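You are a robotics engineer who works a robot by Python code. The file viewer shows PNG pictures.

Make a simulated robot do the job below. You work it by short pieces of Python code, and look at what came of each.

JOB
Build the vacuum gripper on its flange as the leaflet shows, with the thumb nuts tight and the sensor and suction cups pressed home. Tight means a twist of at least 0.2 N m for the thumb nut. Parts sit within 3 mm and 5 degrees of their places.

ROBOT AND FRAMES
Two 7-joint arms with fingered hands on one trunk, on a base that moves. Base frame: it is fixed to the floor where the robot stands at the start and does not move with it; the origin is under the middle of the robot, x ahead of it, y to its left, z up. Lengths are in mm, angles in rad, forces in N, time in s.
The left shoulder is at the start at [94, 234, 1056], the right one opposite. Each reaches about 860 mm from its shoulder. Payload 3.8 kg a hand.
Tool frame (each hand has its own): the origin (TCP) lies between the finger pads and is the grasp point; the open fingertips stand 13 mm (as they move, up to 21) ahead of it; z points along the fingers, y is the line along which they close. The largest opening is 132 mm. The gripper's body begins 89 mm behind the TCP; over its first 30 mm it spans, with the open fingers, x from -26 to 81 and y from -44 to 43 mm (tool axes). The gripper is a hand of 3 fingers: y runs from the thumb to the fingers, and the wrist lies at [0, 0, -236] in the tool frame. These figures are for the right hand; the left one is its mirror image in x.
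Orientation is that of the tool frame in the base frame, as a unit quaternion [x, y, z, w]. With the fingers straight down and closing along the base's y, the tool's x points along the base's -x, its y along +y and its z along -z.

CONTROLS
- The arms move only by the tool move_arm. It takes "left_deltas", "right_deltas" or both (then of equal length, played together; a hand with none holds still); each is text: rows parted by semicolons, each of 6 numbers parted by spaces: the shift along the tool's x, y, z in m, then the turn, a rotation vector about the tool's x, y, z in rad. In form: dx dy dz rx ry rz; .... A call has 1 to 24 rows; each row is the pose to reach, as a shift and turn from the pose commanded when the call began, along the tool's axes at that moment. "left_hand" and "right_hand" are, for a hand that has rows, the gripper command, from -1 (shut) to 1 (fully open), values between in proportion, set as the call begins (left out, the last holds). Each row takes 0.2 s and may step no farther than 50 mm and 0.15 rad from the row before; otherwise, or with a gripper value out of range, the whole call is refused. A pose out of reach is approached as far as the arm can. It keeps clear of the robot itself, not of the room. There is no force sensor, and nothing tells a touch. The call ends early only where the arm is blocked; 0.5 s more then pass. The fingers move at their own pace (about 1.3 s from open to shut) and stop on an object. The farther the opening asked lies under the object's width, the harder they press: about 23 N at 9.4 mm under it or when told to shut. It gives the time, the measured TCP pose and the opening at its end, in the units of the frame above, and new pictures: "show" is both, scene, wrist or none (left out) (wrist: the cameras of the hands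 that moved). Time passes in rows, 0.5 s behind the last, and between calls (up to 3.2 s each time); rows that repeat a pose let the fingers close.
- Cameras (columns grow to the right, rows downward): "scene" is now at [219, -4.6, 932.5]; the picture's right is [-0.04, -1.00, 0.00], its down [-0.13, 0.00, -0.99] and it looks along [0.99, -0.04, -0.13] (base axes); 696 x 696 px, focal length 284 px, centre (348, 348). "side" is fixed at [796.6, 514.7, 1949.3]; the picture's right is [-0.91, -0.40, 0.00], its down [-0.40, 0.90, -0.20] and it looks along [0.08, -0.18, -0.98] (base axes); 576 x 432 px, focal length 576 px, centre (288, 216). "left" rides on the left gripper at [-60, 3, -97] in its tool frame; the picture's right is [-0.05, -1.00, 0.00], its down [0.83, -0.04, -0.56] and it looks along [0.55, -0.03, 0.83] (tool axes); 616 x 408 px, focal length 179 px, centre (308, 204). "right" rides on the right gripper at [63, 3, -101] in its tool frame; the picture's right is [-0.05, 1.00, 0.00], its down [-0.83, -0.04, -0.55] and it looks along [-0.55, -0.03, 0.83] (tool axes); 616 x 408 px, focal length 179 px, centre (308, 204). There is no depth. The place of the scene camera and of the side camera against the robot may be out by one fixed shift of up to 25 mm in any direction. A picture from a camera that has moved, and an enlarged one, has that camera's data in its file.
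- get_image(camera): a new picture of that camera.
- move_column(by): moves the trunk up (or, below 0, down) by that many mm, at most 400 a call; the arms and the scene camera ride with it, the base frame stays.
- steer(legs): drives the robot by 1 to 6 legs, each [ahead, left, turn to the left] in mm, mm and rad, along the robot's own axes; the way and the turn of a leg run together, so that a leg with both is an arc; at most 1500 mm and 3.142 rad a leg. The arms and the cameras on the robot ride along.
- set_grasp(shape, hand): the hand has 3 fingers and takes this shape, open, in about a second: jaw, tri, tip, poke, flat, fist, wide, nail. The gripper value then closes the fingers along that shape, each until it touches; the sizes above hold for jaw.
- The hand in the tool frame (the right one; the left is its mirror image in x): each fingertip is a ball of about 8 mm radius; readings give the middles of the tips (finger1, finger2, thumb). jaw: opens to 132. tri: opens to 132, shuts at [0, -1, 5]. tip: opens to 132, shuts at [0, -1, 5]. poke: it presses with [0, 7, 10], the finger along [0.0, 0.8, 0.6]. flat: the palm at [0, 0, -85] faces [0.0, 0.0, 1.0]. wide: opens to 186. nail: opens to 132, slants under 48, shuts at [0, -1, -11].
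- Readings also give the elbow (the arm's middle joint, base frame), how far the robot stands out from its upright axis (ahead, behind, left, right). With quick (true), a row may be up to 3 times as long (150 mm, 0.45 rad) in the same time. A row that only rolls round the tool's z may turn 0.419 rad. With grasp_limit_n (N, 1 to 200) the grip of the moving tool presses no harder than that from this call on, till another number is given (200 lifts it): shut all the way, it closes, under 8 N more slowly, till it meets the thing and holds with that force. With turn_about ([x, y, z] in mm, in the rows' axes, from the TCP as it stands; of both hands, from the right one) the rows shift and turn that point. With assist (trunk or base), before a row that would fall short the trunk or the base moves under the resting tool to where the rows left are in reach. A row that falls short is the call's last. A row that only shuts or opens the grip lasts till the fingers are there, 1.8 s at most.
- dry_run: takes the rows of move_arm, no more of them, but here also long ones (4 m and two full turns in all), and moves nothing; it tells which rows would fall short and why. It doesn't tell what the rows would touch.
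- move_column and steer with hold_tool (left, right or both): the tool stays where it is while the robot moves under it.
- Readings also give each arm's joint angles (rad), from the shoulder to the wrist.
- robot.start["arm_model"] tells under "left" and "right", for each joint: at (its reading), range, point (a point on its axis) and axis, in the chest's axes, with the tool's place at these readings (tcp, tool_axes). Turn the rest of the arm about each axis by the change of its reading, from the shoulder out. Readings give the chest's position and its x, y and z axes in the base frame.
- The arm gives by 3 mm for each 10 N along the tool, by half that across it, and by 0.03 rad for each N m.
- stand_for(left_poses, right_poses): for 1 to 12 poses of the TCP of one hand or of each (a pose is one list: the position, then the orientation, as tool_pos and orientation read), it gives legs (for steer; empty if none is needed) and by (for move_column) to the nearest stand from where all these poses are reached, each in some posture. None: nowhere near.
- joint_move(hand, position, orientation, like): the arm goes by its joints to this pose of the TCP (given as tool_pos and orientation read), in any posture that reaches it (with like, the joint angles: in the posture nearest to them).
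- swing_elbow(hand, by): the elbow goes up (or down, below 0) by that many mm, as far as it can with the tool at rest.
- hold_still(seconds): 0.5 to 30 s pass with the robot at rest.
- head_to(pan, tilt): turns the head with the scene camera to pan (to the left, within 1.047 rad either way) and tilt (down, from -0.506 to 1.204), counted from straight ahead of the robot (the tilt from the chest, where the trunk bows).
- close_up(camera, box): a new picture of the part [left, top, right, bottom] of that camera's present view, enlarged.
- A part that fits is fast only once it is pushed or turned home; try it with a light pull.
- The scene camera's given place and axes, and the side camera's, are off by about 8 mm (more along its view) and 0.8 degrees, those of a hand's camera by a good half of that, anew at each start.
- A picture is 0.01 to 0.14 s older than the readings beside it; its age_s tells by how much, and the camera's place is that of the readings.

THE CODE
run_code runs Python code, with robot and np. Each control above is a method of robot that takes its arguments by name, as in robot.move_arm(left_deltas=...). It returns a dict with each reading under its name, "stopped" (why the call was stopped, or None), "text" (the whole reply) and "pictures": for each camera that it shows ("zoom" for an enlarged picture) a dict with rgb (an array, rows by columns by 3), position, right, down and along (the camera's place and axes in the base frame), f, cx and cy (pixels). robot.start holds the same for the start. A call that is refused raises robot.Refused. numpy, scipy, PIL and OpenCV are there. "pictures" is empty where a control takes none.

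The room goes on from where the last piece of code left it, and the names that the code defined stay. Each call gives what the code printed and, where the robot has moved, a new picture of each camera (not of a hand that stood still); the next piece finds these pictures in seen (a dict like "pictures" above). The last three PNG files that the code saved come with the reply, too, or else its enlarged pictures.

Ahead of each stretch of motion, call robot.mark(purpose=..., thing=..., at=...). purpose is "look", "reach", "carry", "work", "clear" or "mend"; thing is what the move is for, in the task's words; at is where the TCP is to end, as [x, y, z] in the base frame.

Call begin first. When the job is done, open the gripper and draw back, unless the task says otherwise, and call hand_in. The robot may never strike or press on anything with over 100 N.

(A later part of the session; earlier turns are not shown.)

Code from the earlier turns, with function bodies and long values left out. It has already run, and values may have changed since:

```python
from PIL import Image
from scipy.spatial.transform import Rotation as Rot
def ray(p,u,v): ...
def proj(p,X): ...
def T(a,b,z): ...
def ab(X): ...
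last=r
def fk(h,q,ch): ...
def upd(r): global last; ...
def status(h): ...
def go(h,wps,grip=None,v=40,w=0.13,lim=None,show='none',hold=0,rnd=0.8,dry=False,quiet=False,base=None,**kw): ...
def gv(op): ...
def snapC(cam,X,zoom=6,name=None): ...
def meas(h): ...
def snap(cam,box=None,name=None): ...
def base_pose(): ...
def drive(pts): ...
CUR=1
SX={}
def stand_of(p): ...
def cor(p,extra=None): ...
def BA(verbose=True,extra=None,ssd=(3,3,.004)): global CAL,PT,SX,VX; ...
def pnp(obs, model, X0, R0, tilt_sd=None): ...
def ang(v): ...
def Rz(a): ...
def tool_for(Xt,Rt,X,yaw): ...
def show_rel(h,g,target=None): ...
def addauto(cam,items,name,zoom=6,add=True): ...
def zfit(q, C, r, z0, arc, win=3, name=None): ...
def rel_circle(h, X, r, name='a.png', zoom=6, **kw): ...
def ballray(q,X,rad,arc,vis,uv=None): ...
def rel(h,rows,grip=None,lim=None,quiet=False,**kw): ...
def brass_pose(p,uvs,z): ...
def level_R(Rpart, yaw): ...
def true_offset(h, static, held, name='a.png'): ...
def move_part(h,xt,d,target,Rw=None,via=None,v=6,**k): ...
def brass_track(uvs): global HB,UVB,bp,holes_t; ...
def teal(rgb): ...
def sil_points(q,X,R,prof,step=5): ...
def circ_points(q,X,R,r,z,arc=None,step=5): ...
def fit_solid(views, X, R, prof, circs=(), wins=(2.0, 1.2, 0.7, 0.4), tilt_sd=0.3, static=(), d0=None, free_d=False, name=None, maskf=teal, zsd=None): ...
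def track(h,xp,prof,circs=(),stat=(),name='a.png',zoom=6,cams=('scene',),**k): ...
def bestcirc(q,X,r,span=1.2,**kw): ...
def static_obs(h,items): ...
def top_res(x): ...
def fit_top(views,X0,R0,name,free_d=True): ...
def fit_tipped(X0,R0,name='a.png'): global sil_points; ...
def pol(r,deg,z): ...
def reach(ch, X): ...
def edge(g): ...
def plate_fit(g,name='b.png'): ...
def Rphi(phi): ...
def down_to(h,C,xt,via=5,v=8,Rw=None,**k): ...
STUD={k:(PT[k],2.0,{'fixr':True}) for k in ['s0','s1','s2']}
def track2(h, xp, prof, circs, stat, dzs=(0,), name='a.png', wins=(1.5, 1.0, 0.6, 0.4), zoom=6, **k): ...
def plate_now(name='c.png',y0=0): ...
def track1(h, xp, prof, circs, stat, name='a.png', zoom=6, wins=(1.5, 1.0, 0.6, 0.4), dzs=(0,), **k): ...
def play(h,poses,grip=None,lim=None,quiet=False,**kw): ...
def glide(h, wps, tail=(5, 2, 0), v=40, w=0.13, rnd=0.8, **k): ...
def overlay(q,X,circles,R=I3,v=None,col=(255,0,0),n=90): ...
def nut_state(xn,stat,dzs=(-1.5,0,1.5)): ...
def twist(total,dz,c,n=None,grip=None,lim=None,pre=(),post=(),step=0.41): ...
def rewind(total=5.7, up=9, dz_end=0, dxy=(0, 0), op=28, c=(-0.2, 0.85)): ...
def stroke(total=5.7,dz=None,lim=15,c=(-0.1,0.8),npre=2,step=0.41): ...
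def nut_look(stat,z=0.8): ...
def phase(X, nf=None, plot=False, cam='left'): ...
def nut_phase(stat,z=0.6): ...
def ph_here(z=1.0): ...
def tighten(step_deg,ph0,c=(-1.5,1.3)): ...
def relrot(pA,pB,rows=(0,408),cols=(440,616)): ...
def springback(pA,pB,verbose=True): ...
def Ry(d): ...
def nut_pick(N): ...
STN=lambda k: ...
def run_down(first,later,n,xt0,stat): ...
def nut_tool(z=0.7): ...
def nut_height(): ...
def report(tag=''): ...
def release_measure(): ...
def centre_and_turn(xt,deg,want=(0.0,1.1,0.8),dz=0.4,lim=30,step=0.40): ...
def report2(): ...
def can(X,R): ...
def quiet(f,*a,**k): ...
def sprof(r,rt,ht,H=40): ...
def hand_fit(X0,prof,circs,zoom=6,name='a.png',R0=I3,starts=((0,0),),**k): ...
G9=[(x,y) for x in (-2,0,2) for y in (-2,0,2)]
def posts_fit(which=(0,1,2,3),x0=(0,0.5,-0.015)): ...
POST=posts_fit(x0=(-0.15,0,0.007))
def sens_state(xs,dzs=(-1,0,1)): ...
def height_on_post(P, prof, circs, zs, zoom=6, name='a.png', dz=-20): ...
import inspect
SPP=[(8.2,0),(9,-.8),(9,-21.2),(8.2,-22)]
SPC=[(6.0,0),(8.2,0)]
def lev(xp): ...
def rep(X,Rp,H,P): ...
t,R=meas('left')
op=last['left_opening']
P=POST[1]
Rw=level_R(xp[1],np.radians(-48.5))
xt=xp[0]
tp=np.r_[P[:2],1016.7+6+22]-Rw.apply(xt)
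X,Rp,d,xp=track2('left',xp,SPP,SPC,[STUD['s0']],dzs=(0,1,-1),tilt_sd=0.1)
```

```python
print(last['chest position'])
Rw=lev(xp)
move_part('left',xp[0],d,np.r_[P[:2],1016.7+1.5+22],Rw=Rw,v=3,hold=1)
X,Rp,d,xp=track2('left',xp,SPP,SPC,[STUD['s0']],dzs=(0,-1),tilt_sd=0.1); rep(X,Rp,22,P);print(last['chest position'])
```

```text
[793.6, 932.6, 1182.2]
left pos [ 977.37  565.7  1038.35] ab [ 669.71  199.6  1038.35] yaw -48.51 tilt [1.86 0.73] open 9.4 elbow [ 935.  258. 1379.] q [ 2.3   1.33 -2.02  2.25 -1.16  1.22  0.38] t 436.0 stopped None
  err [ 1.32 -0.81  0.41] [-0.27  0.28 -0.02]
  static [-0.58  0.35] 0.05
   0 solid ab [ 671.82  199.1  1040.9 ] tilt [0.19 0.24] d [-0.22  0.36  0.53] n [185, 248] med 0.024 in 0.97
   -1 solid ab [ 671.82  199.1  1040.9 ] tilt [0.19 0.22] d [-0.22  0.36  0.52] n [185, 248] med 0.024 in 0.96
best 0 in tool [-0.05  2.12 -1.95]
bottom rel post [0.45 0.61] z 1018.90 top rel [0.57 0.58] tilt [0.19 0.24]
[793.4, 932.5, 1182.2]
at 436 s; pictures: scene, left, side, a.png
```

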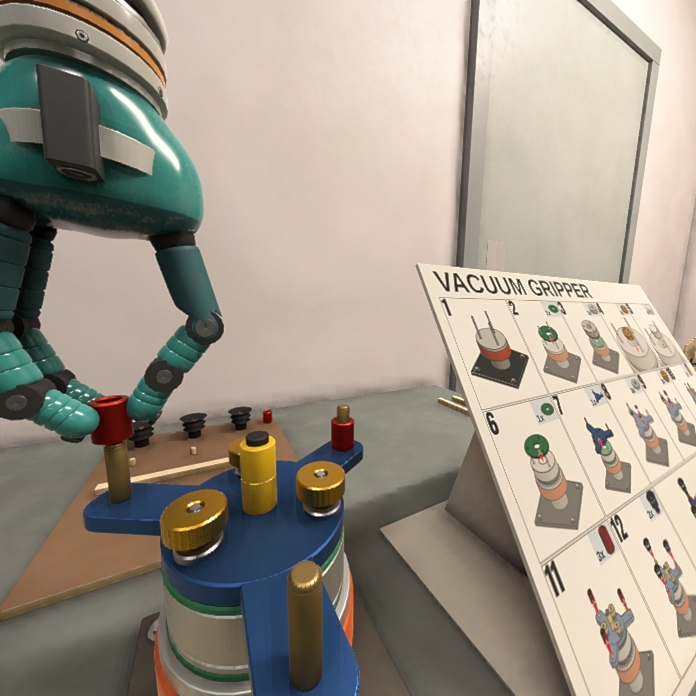

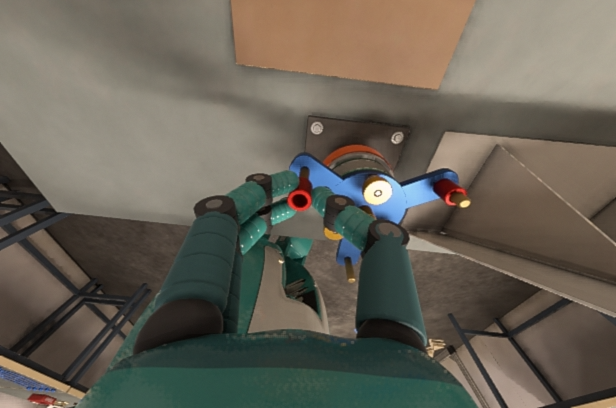

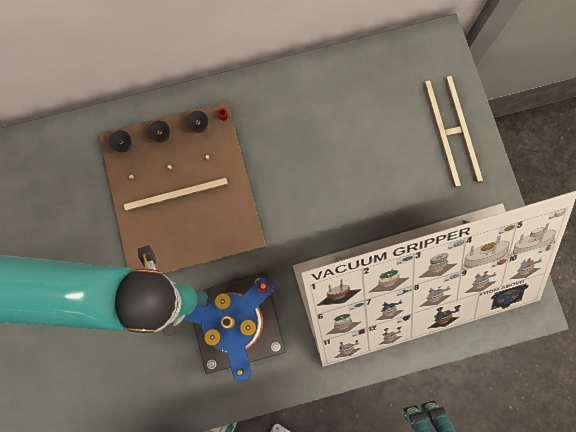

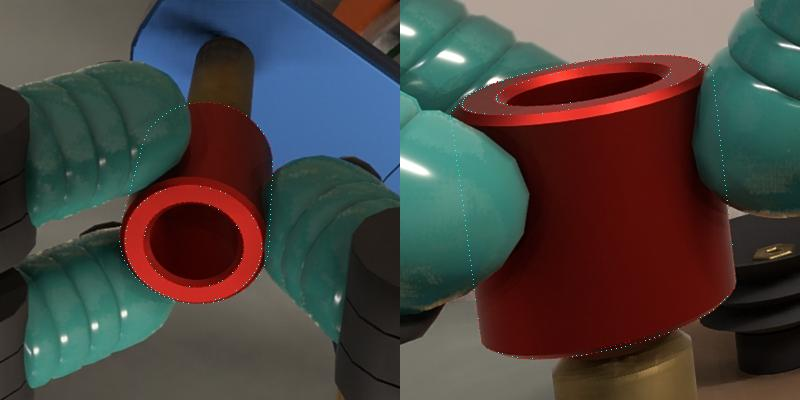

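```python
t,R=meas('left'); e=np.r_[(P-X)[:2],0]*0.9
go('left',[(t+e+[0,0,-1.5],R),(t+e+[0,0,-8.5],R)],v=2.5,rnd=0)
X,Rp,d,xp=track2('left',xp,SPP,SPC,[STUD['s0']],dzs=(0,),tilt_sd=0.1); rep(X,Rp,22,P);print(last['chest position'],last['left_fingertips'])
```

```text
left pos [ 975.17  566.61 1031.25] ab [ 668.55  197.51 1031.25] yaw -48.51 tilt [1.86 0.85] open 6.5 elbow [ 931.  261. 1376.] q [ 2.28  1.32 -2.02  2.26 -1.18  1.2   0.39] t 437.5 stopped None
  err [-1.48  0.82  1.4 ] [ 0.12 -0.    0.  ]
  static [0.67 0.08] 0.04
   0 solid ab [ 672.05  196.99 1033.36] tilt [-0.43  3.93] d [ 0.68  0.15 -0.03] n [152, 201] med 0.032 in 0.95
best 0 in tool [ 0.66  2.99 -2.05]
bottom rel post [-0.01 -0.25] z 1011.42 top rel [ 0.8  -1.53] tilt [-0.43  3.93]
[793.5, 932.6, 1182.2] [[-12.6, 9.6, 4.7], [12.3, 11.0, 4.9], [-0.1, -10.4, 2.2]]
at 437 s; pictures: scene, left, side, a.png
```

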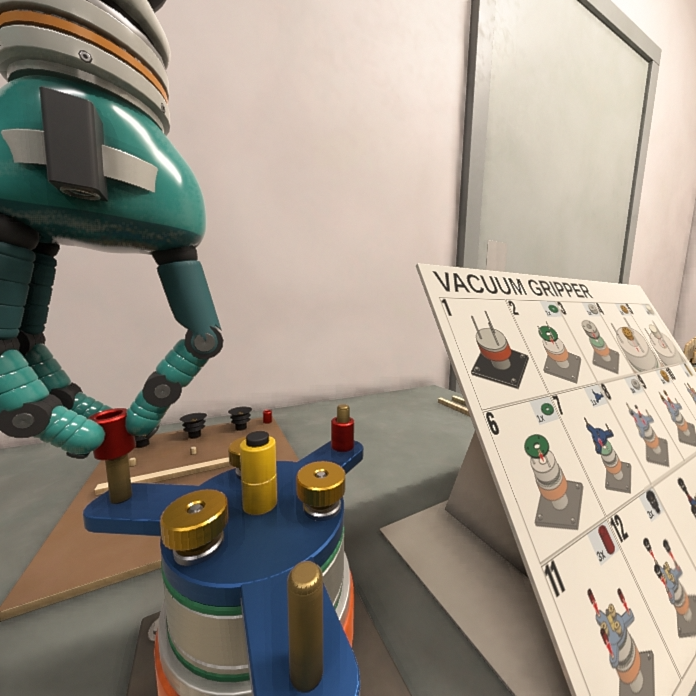

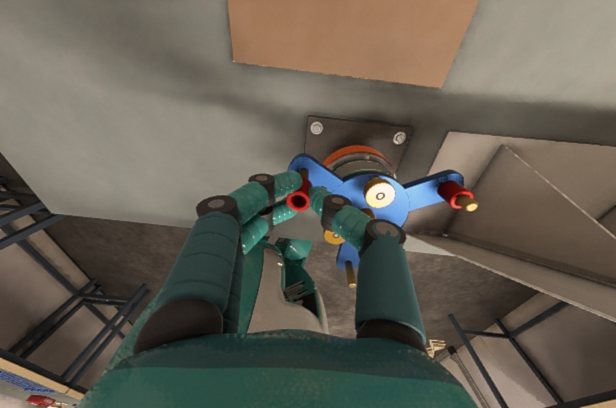

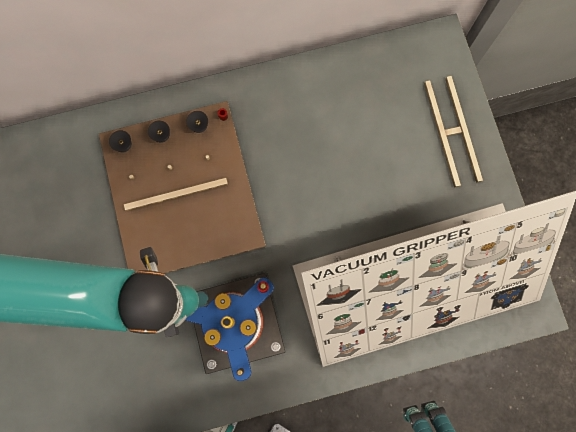

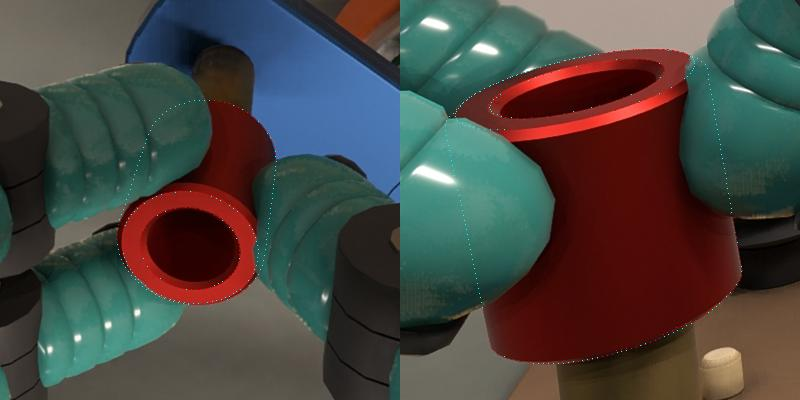

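```python
t,R=meas('left')
robot.mark(purpose='carry',thing='spacer',at=[float(v) for v in t+[0,0,-2.5]])
e=np.r_[(P-X)[:2],0]*0.6
go('left',[(t+e+[0,0,-2.5],R)],v=3,rnd=0,hold=2,grip=gv(18))
height_on_post(P,SPP,SPC,[1004.7,1005.7,1006.7],dz=-11,name='b.png',zoom=5)
```

```text
left pos [ 976.2   564.61 1029.41] ab [ 668.12  199.72 1029.41] yaw -48.43 tilt [1.97 0.77] open 17.6 elbow [ 932.  264. 1376.] q [ 2.27  1.32 -2.02  2.25 -1.18  1.19  0.39] t 438.6 stopped None
  err [ 0.84 -0.98  0.66] [-0.08 -0.11  0.07]
  top z 1005.60 side 0.07 tilt [-0.51  0.44] score 228
at 439 s; pictures: scene, left, side, b.png
```

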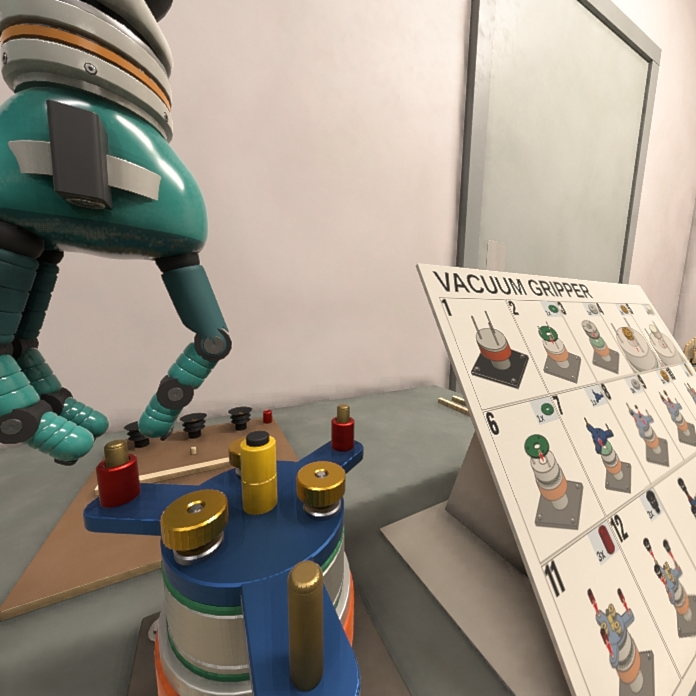

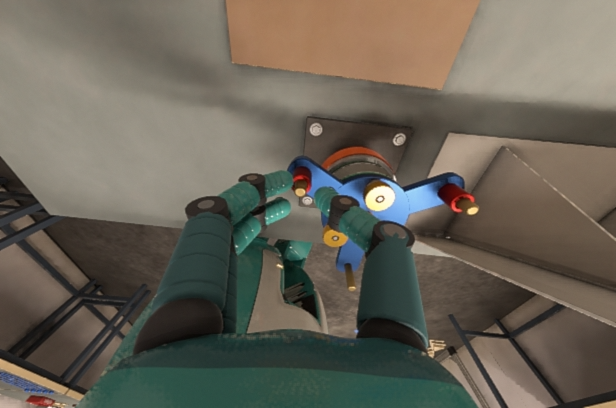

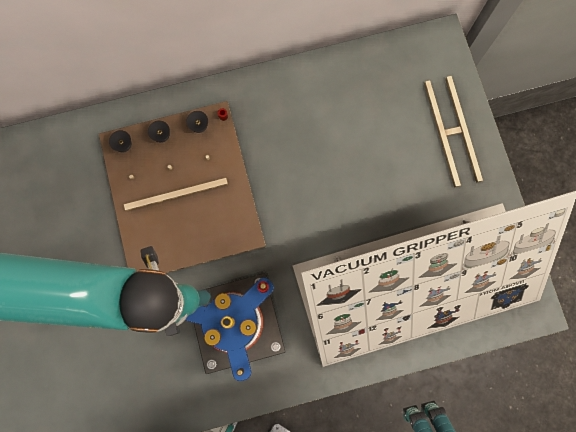

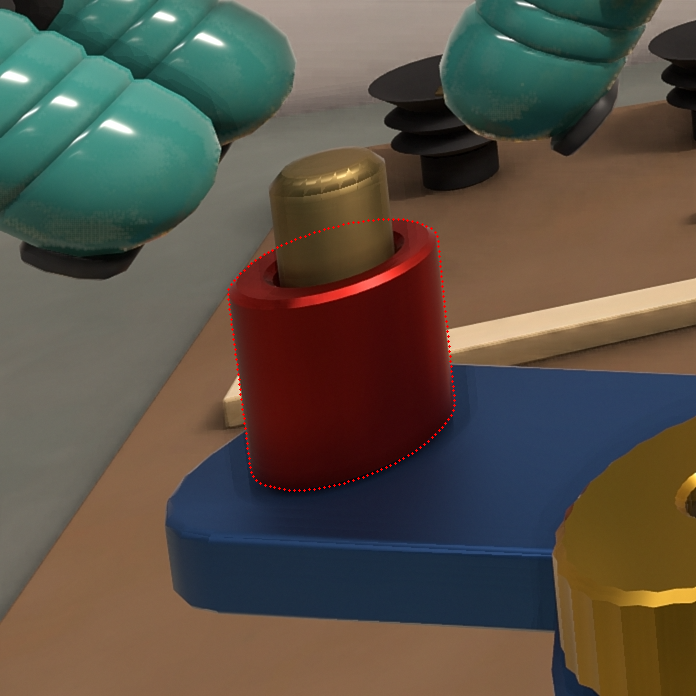

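```python
q=snapC('scene',T(616,543,888),6,name='a.png')
r=robot.close_up(camera='scene',box=[540,470,696,696]); Image.fromarray(r['pictures']['zoom']['rgb']).save('b.png')
r=robot.close_up(camera='side',box=[305,305,425,375]); Image.fromarray(r['pictures']['zoom']['rgb']).save('c.png')
```

```text
at 439 s; pictures: a.png, b.png, c.png
```

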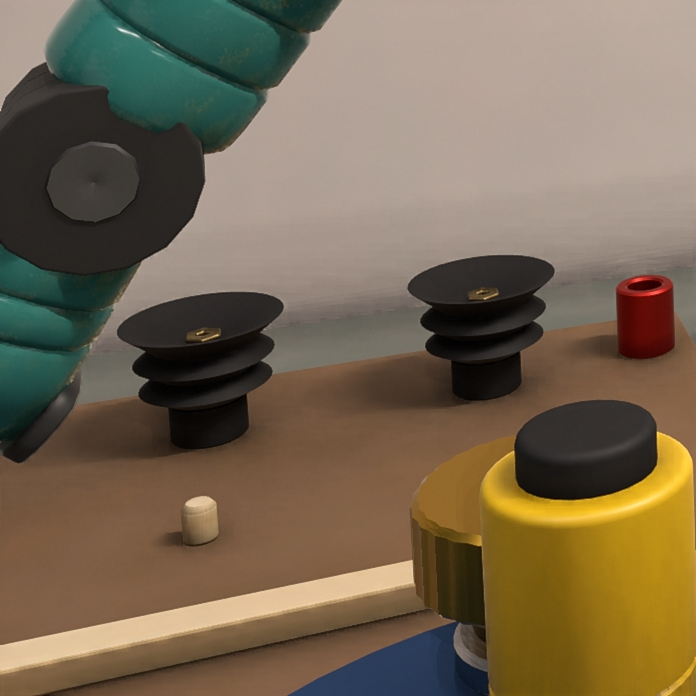

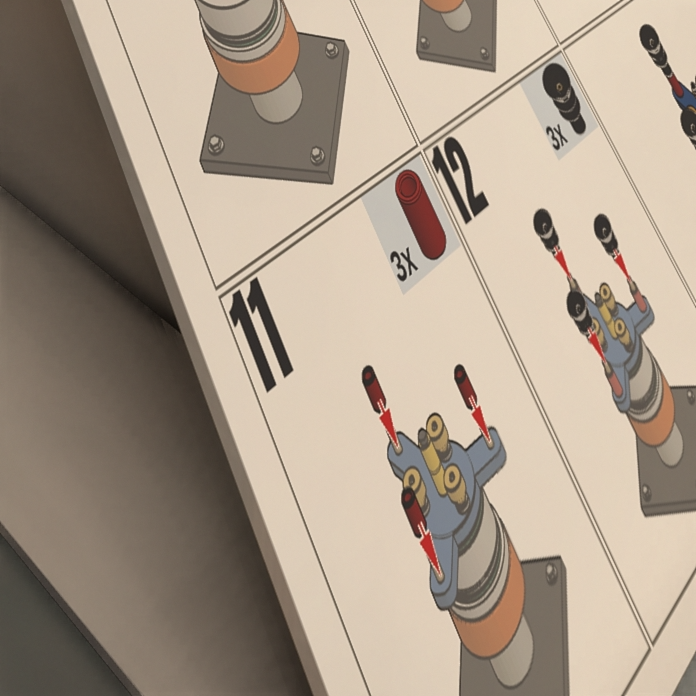

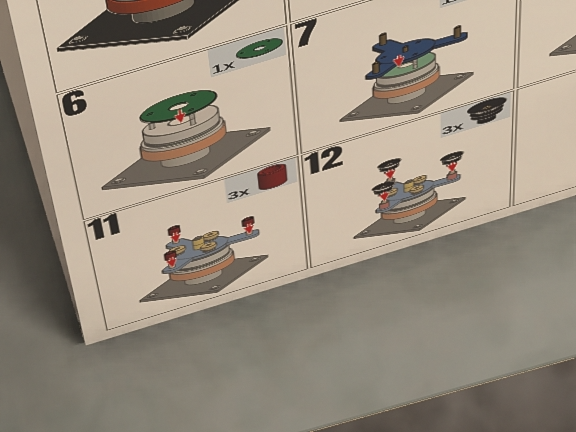

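```python
qc=cor(q)
def rz(q,C,u,v):
    o,dr=ray(q,u,v);k=((C-o)[:2]@dr[:2])/(dr[:2]@dr[:2]);Y=o+k*dr;return np.linalg.norm((Y-C)[:2]),Y[2]-869
for nm,pts in [('cup3',[(408,287),(554,270),(421,321),(545,305),(425,346),(543,332),(452,385),(521,378)]),('cup2',[(118,333),(283,304),(133,367),(275,345),(139,394),(272,373),(171,436),(248,426)])]:
    C=PT[nm];print(nm,ab(C),np.round([rz(qc,C,*p) for p in pts],1).tolist())
CP=[(9.5,0),(9.5,14),(16.3,14.5),(17,22),(20,33)]
v=None
for nm in('cup2','cup3'):
    v=overlay(qc,np.r_[PT[nm][:2],869],[(9.5,0),(16.3,15),(17,23),(20,33.5)],v=v,n=40)
Image.fromarray(v[220:480,90:590]).resize((1500,780),Image.LANCZOS).save('a.png')
Image.fromarray(q['rgb'][220:480,90:590]).resize((1500,780),Image.LANCZOS).point(lambda x:min(255,int((x/255)**0.55*255))).save('b.png')
```

```text
cup3 [578.74 542.8  899.51] [[20.7, 35.3], [20.7, 35.3], [17.7, 24.2], [17.7, 24.4], [16.9, 16.2], [16.8, 15.8], [10.0, 2.6], [9.8, 1.8]]
cup2 [653.73 542.91 899.52] [[20.6, 34.9], [20.8, 35.6], [17.7, 24.3], [18.0, 23.6], [16.7, 16.1], [16.8, 15.3], [9.8, 1.9], [9.7, 0.5]]
at 439 s; pictures: a.png, b.png
```

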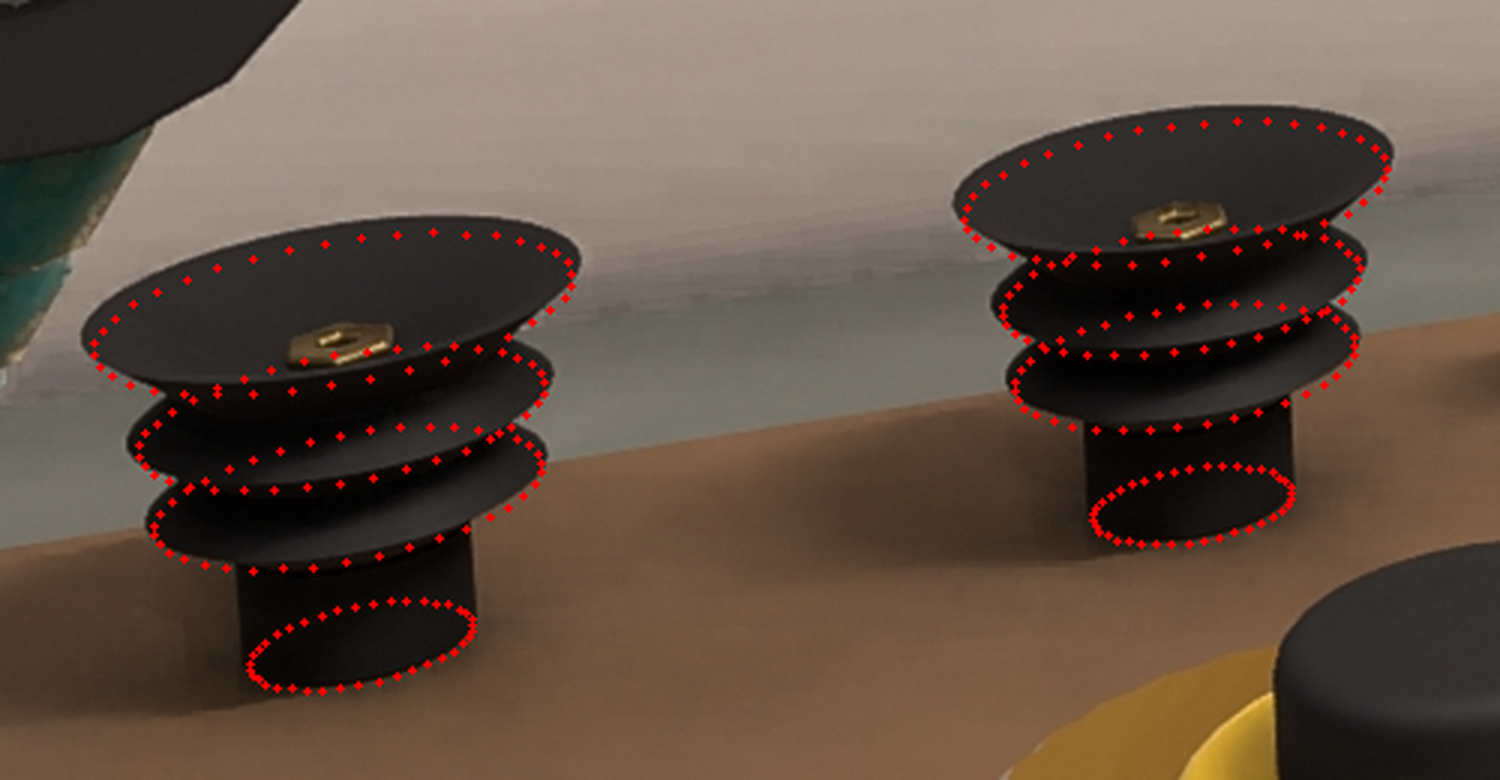

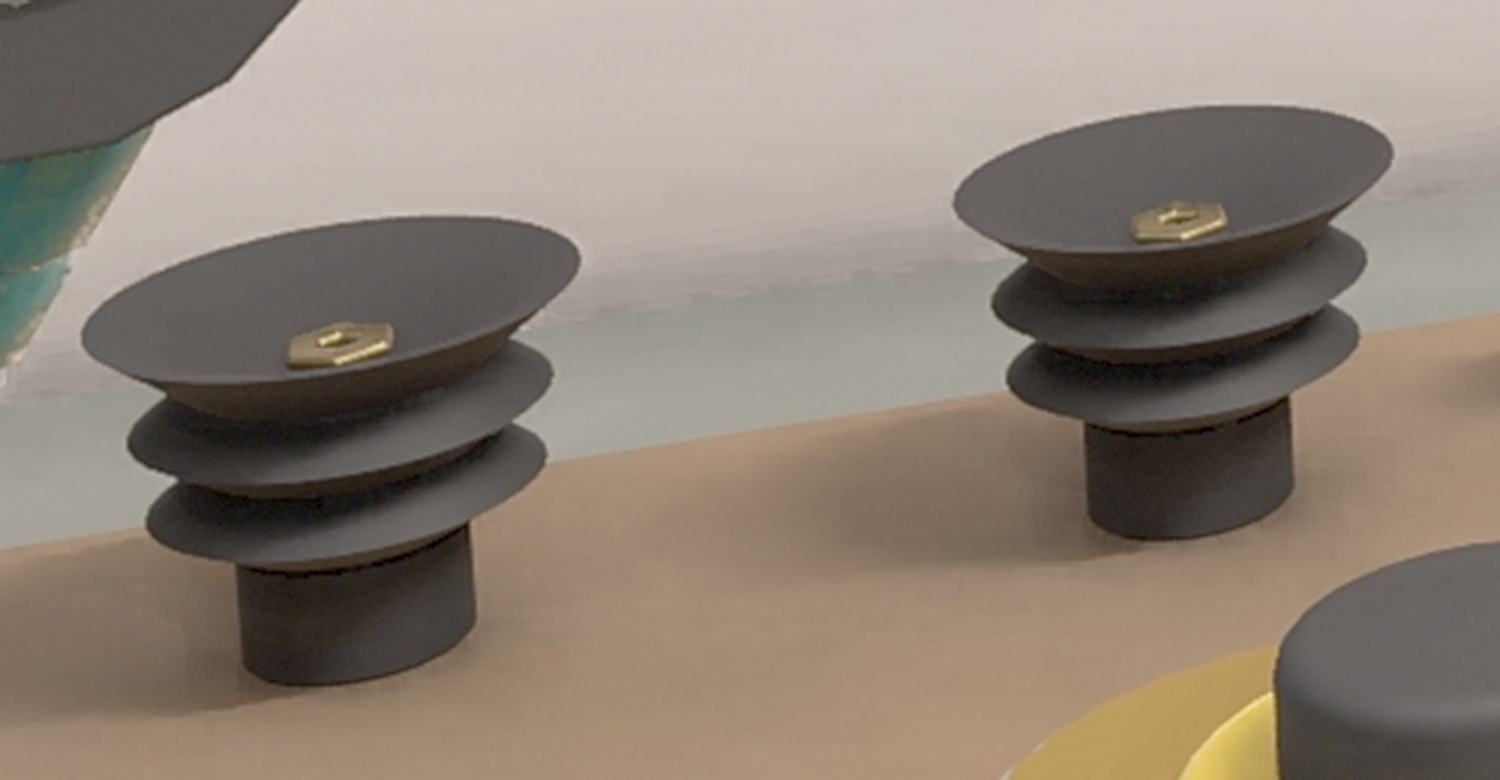

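```python
bp=base_pose();print(bp,ab([bp[0],bp[1],0]),np.degrees(bp[2]))
am=robot.start['arm_model']['left']
print(type(am), am.keys() if isinstance(am,dict) else len(am))
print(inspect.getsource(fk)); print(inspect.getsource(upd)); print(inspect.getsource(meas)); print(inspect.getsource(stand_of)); print(SX,CUR)
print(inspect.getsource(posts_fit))
```

```text
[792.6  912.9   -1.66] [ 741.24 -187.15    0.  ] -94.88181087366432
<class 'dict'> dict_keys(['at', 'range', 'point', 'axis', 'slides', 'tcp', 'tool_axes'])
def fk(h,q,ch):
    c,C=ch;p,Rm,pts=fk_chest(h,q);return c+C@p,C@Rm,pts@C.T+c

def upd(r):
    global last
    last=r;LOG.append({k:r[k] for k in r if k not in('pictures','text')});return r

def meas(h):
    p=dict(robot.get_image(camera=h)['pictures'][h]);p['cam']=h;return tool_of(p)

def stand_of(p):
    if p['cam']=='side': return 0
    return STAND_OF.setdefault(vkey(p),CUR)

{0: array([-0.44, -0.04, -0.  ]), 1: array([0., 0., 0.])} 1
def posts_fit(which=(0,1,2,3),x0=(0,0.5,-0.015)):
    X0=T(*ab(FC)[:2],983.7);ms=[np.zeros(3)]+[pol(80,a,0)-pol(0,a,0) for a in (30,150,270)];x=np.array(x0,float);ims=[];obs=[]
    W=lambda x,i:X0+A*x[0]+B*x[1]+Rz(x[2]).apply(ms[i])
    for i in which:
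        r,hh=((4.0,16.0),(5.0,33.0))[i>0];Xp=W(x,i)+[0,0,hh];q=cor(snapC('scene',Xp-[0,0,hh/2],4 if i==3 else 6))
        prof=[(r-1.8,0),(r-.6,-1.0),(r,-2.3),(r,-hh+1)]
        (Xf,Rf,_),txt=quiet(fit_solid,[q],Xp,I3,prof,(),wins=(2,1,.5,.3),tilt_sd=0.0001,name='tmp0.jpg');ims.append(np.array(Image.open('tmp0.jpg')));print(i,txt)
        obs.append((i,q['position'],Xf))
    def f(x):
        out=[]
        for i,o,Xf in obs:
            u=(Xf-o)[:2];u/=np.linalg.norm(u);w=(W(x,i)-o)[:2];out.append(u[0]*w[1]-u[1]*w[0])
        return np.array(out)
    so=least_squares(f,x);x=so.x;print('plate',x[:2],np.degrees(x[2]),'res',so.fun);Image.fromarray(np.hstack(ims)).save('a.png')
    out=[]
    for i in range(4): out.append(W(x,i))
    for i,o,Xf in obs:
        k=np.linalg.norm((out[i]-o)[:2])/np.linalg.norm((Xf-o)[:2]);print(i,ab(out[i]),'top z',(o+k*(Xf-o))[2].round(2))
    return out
at 439 s; pictures: none, as the robot has not moved
```

```python
ch=(np.array(last['chest position']),np.array(last['chest axes']).T)
p,Rm,pts=fk('left',last['left_joint angles'],ch)
print(ab(pts[0]),ab(pts[1]),ab(pts[2]),[ab(x) for x in pts[3:]])
sh=pts[1]
def at_stand(X,s):
    bp=base_pose();b0=np.array([bp[0],bp[1],0]);b1=T(s[0],s[1],0);return b1+Rot.from_euler('z',np.radians(s[2])-bp[2]).apply(X-b0)
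cam=np.array(snap('scene')['position'])
for s in [(741.2,-187.2,-94.9),(805,-155,-113),(817,-145,-115),(810,-140,-116),(825,-130,-120)]:
    S=at_stand(sh,s);print(s,'sh',ab(S),'cam',ab(at_stand(cam,s)))
    print('   ',{k:round(np.linalg.norm(np.r_[X[:2],z+236]-S)) for k,X,z in [('sp1',PT['sp1'],889),('cup1',PT['cup1'],893),('cup2',PT['cup2'],893),('cup3',PT['cup3'],893),('p1',POST[1],1045),('p2',POST[2],1045),('p3',POST[3],1045),('p3lo',POST[3],1025)]})
print(last['stands out'])
```

```text
[ 866.96  -68.01 1179.61] [ 896.42  -13.15 1209.43] [ 914.86   67.37 1259.67] [array([ 929.86,  263.53, 1374.11]), array([ 834.36,  258.73, 1345.72]), array([ 660.03,  196.55, 1263.94]), array([ 661.92,  197.07, 1209.05])]
(741.2, -187.2, -94.9) sh [ 896.32  -13.15 1209.43] cam [ 611.94    2.98 1098.  ]
    {'sp1': 680, 'cup1': 586, 'cup2': 612, 'cup3': 645, 'p1': 317, 'p2': 427, 'p3': 317, 'p3lo': 314}
(805, -155, -113) sh [ 898.37   58.63 1209.43] cam [ 623.05  -14.39 1098.  ]
    {'sp1': 623, 'cup1': 519, 'cup2': 548, 'cup3': 586, 'p1': 276, 'p2': 398, 'p3': 306, 'p3lo': 302}
(817, -145, -115) sh [ 902.86   71.76 1209.43] cam [ 630.25  -10.83 1098.  ]
    {'sp1': 615, 'cup1': 509, 'cup2': 539, 'cup3': 577, 'p1': 274, 'p2': 398, 'p3': 310, 'p3lo': 306}
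(810, -140, -116) sh [ 892.07   78.22 1209.43] cam [ 620.94   -9.1  1098.  ]
    {'sp1': 604, 'cup1': 499, 'cup2': 528, 'cup3': 566, 'p1': 261, 'p2': 386, 'p3': 300, 'p3lo': 296}
(825, -130, -120) sh [ 891.64   93.42 1209.43] cam [ 627.27  -12.61 1098.  ]
    {'sp1': 592, 'cup1': 485, 'cup2': 515, 'cup3': 553, 'p1': 254, 'p2': 381, 'p3': 300, 'p3lo': 295}
[401.0, 280.0, 524.0, 516.0]
at 439 s; pictures: none, as the robot has not moved
```

```python
S1=(808,-152,-114)
bp=base_pose();b0=np.array([bp[0],bp[1],0]);b1=T(S1[0],S1[1],0);Rs=Rot.from_euler('z',np.radians(S1[2])-bp[2])
want=T(545,490,970);pre=b0+Rs.inv().apply(want-b1);Rpre=Rs.inv()*Rphi(70);print(ab(pre))
t,R=meas('left')
robot.mark(purpose='reach',thing='spacer',at=[float(v) for v in np.r_[PT['sp1'][:2],889.5]])
wps=[(t+[0,0,14],R),(T(676,260,1040),Rphi(8)),(pre,Rpre)]
go('left',wps,dry=True)
go('left',wps,v=40,grip=gv(29))
```

```text
[703.02 505.58 970.  ]
10 every row is in reach
left fingertips at the last pose, as now bent (base frame): [[1207.0, 334.0, 963.0], [1213.0, 357.0, 964.0], [1177.0, 353.0, 964.0]]
left pos [1192.74  348.66  967.78] ab [703.15 503.53 967.78] yaw -102.35 tilt [ 0.05 -0.12] open 30.8 elbow [ 913.  304. 1284.] q [ 1.78  1.24 -1.96  1.16 -1.08  1.26 -1.57] t 441.3 stopped None
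  err [-1.17  1.69 -2.22] [-0.12 -0.05  0.04]
at 441 s; pictures: scene, left, side
```

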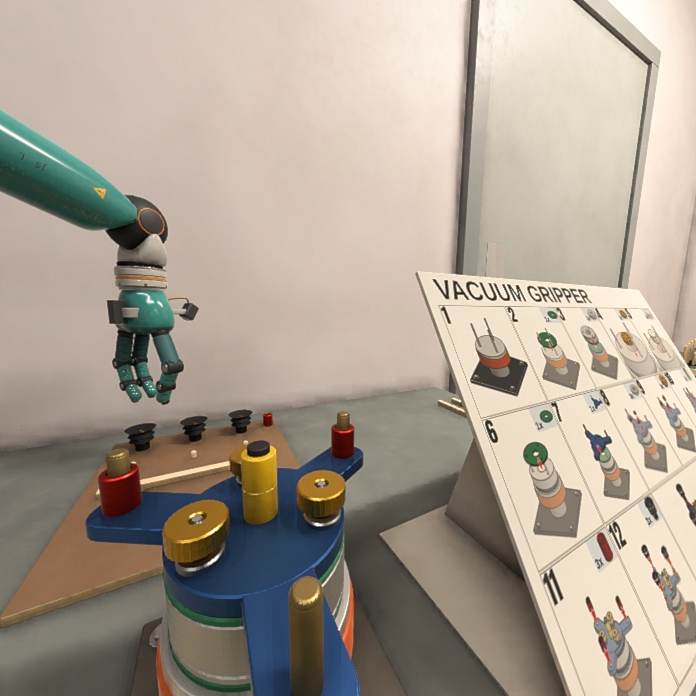

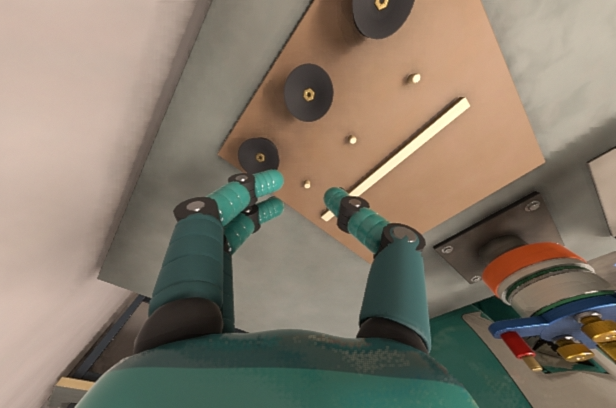

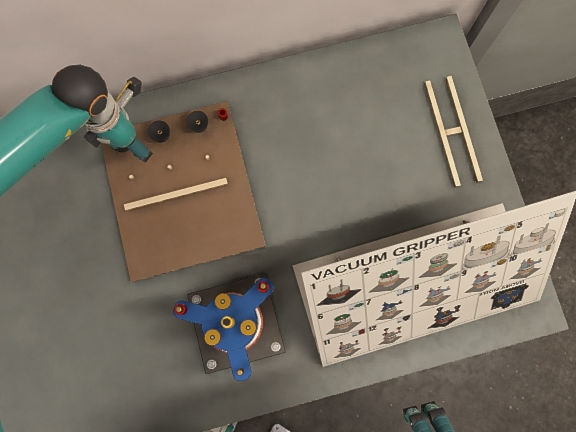

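```python
if meas('left')[0][2]>950 and ab(meas('left')[0])[1]>420:
    r=drive([S1]); print(r['text'][:300]); status('left'); print(last['chest position'],last['chest axes'])
```

```text
base [ 810.12 -153.58] -114.53426324665158 None 443.2
clock: 443.2
left_tool_pos: [1057.4, 261.3, 968.4]
left_orientation: [0.874, 0.485, -0.001, 0.002]
left_opening: 30.8
left_shape: jaw
left_fingertips: [[-11.8, 21.6, 4.4], [12.0, 22.3, 4.4], [0.0, -24.7, 3.8]]
left_joint angles: [1.78, 1.244, -1.96, 1.171, -1.087, 1.257, -1.562]
left_elbow: [1188.1,
left pos [1057.2   261.1   969.27] ab [542.57 487.67 969.27] yaw -121.89 tilt [ 0.03 -0.16] open 30.8 elbow [ 805.  368. 1283.] q [ 1.78  1.24 -1.96  1.17 -1.09  1.26 -1.56] t 443.2 stopped None
[877.7, 946.0, 1183.0] [[-0.4104, -0.9051, -0.1112], [0.9108, -0.413, -0.0002], [-0.0457, -0.1013, 0.9938]]
at 443 s; pictures: scene, right, left, side
```

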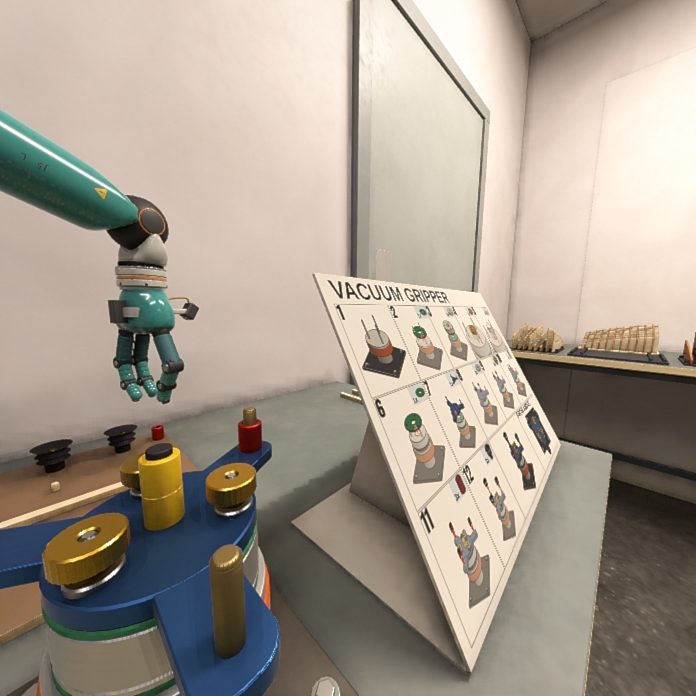

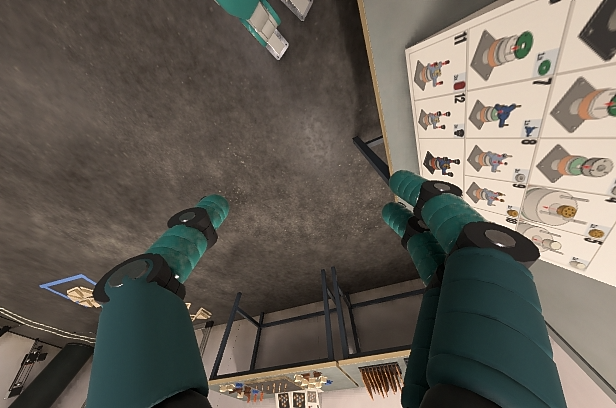

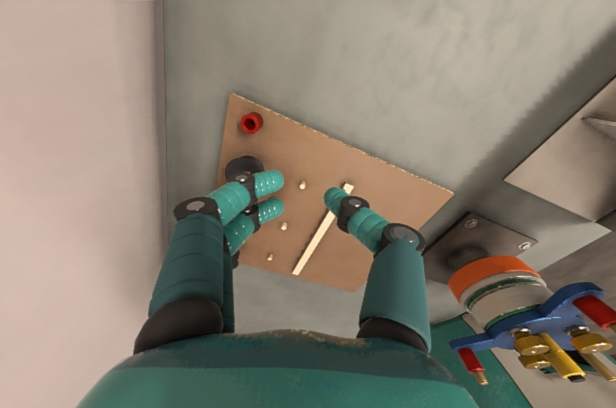

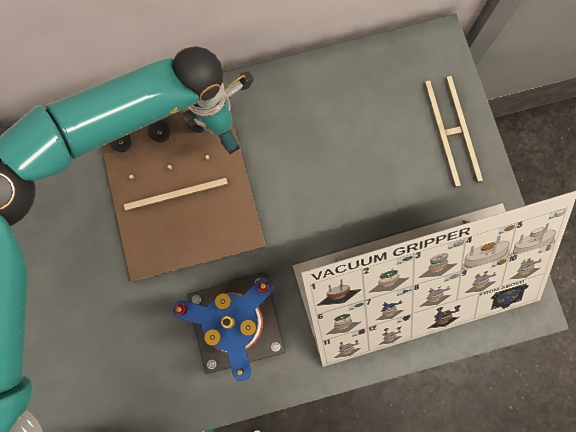

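```python
r=upd(robot.head_to(pan=0.6,tilt=0.131))
q=cor(snap('scene'));print(ab(q['position']))
res={}
ims=[]
for nm,X0,prof,circs in [('p1',np.r_[POST[1][:2],1005.6],SPP,SPC[1:]),('p2',np.r_[POST[2][:2],1005.4],SPP,SPC[1:]),('p3',np.r_[POST[3][:2],1016.7],[(3.2,0),(4.4,-1.0),(5,-2.3),(5,-32)],())]:
    q=cor(snapC('scene',X0-[0,0,12],5));v=overlay(q,X0,prof,n=40);u,w=proj(q,X0-[0,0,12]).astype(int).ravel();ims.append(v[:, max(0,u-200):max(0,u-200)+400])
Image.fromarray(np.hstack(ims)).save('a.png')
```

```text
[ 663.37   17.39 1095.26]
at 444 s; pictures: scene, side, a.png
```

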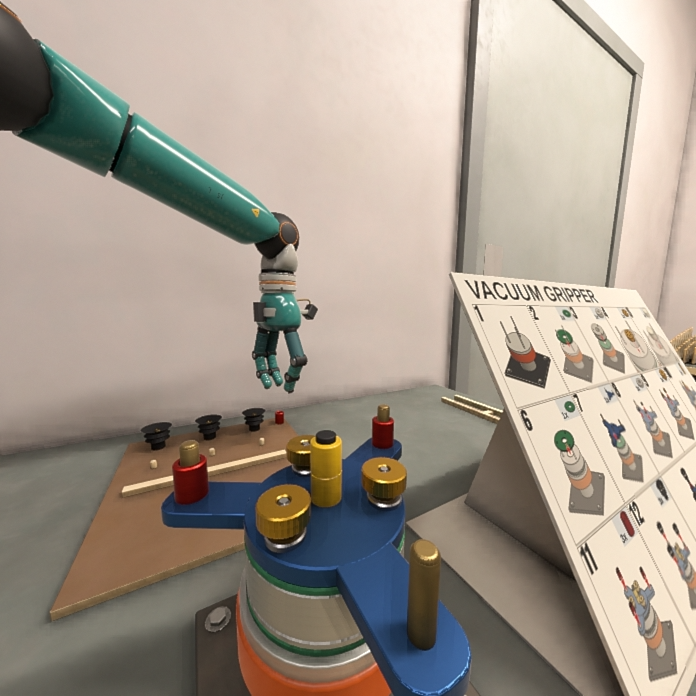

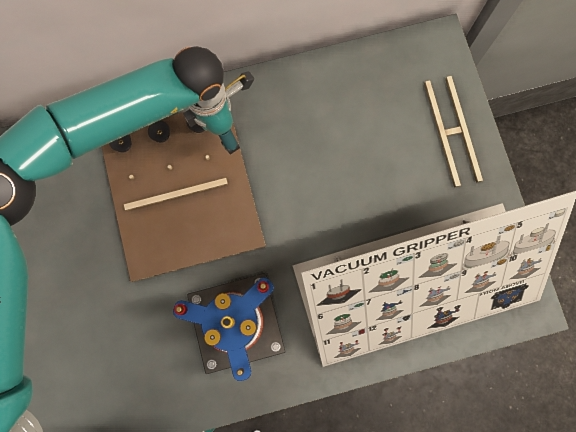

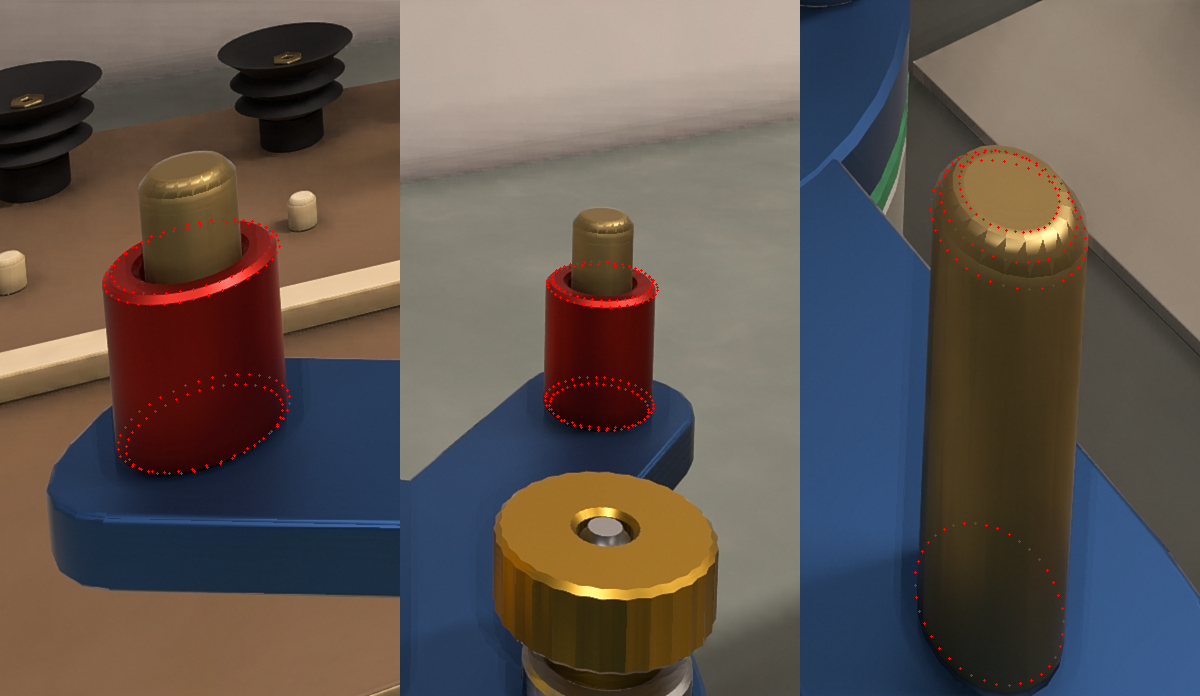

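```python
ch=(np.array(last['chest position']),np.array(last['chest axes']).T)
sh=fk('left',last['left_joint angles'],ch)[2][1]
N=PT['sp1'];u=(sh-N);u[2]=0;u/=np.linalg.norm(u)
def leanR(R,deg,u=u): return Rot.from_rotvec(np.cross([0,0,1],u)*np.radians(deg))*R
for dg in (0,2,4):
    Rw=leanR(Rphi(72),dg);tp=np.r_[N[:2],889.3]-Rw.apply([0,1.85,0]);print(dg,np.linalg.norm(tp+Rw.apply([0,0,-236])-sh))
    go('left',[(tp+[0,0,15],Rw),(tp,Rw)],dry=True)
```

```text
0 612.2949632685421
4 every row is in reach
left fingertips at the last pose, as now bent (base frame): [[1098.0, 181.0, 888.0], [1111.0, 201.0, 888.0], [1066.0, 217.0, 889.0]]
2 604.1479169753699
4 every row is in reach
left fingertips at the last pose, as now bent (base frame): [[1098.0, 181.0, 889.0], [1111.0, 201.0, 888.0], [1066.0, 216.0, 888.0]]
4 596.0517671728575
4 every row is in reach
left fingertips at the last pose, as now bent (base frame): [[1098.0, 181.0, 889.0], [1111.0, 201.0, 888.0], [1066.0, 216.0, 888.0]]
at 444 s; pictures: scene, side
```

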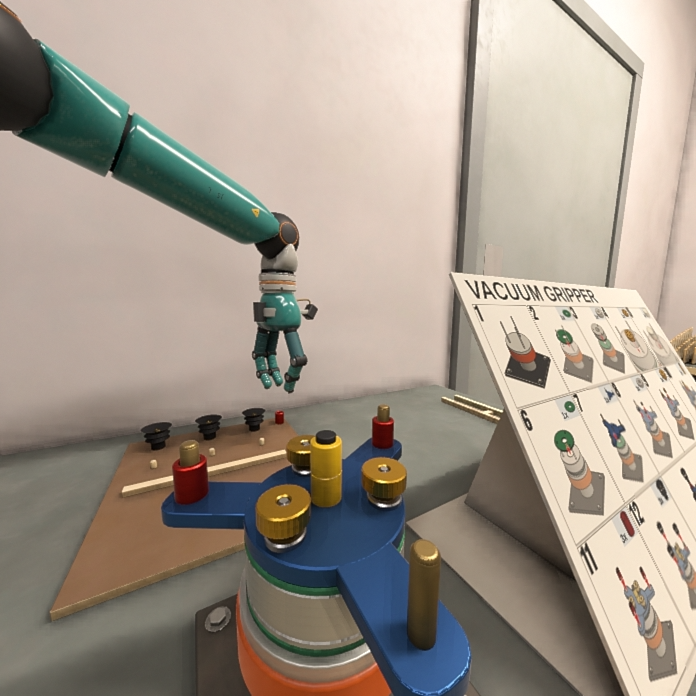

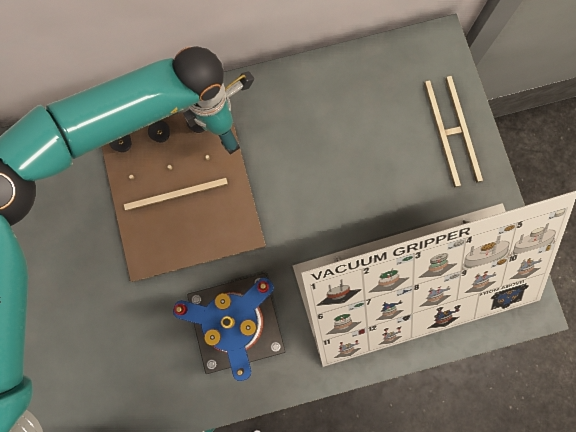

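```python
Rw=leanR(Rphi(74),1); hov=np.r_[N[:2],906]-Rw.apply([0,1.85,0])
glide('left',[(T(529,545,935),Rw),(hov,Rw)],tail=(4,0,0),v=35)
X,xp=hand_fit(np.r_[N[:2],891.2],SPP,SPC,starts=G9,tilt_sd=0.01,zsd=0.3)
```

```text
left pos [1085.23  202.81  909.27] ab [528.22 550.74 909.27] yaw -125.31 tilt [-0.3  -1.46] open 30.8 elbow [ 756.  361. 1217.] q [ 1.55  1.04 -1.88  0.69 -1.01  1.26 -1.91] t 446.7 stopped None
  err [-0.64  0.26  3.29] [-0.46  0.32  0.18]
solid ab [528.65 552.35 890.84] tilt [-0.27 -0.25] d [0. 0. 0.] n [227] med 0.026 in 0.94 
  in tool [ 0.41  1.47 18.44] n [-1.73  0.52]
at 447 s; pictures: scene, left, side, a.png
```

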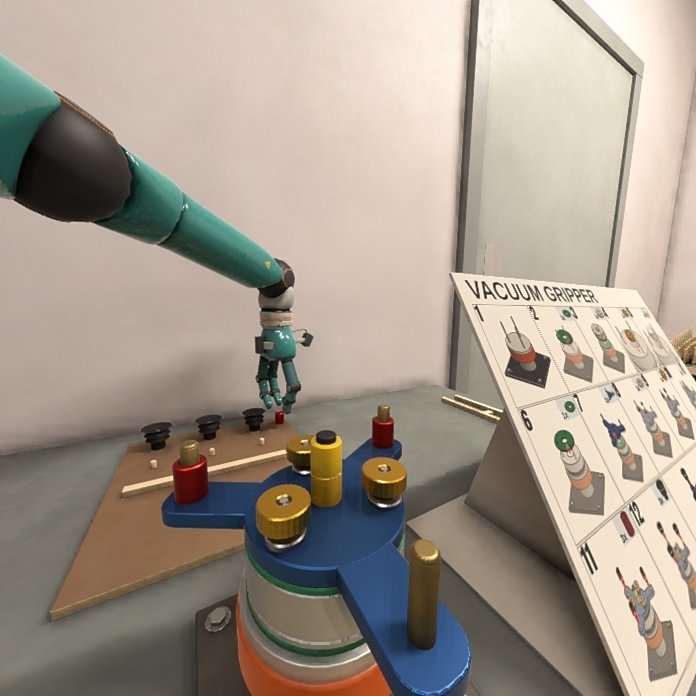

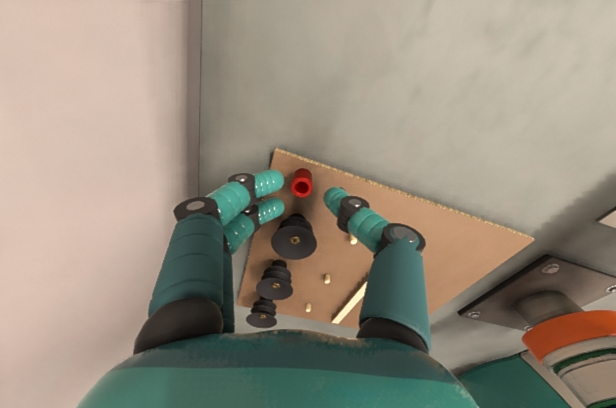

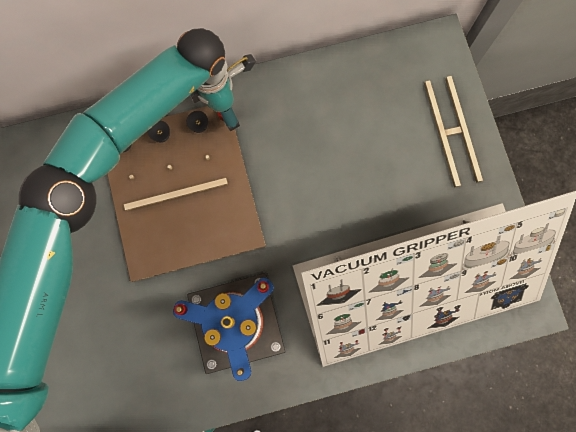

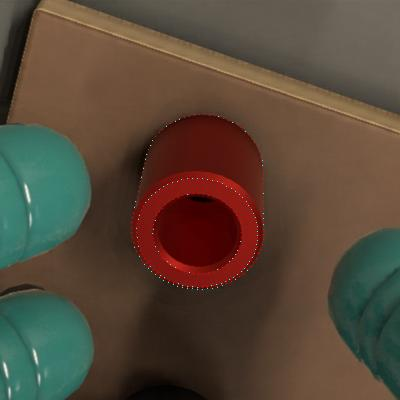

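```python
down_to('left',X,np.array([0,1.85,-1.6]),via=6,v=6,hold=1)
X,xp=hand_fit(X,SPP,SPC,starts=G9,tilt_sd=0.01,zsd=0.3)
```

```text
left pos [1085.98  202.61  890.02] ab [528.68 551.36 890.02] yaw -125.36 tilt [-0.24 -1.56] open 30.8 elbow [ 750.  357. 1204.] q [ 1.51  1.02 -1.87  0.66 -1.01  1.23 -1.92] t 448.0 stopped None
  err [ 0.92 -0.24  0.8 ] [-0.1  -0.06 -0.05]
solid ab [529.1  552.94 891.82] tilt [-0.37 -0.16] d [0. 0. 0.] n [262] med 0.025 in 0.92 
  in tool [-0.08  1.66 -1.79] n [-1.76  0.5 ]
at 448 s; pictures: scene, left, side, a.png
```

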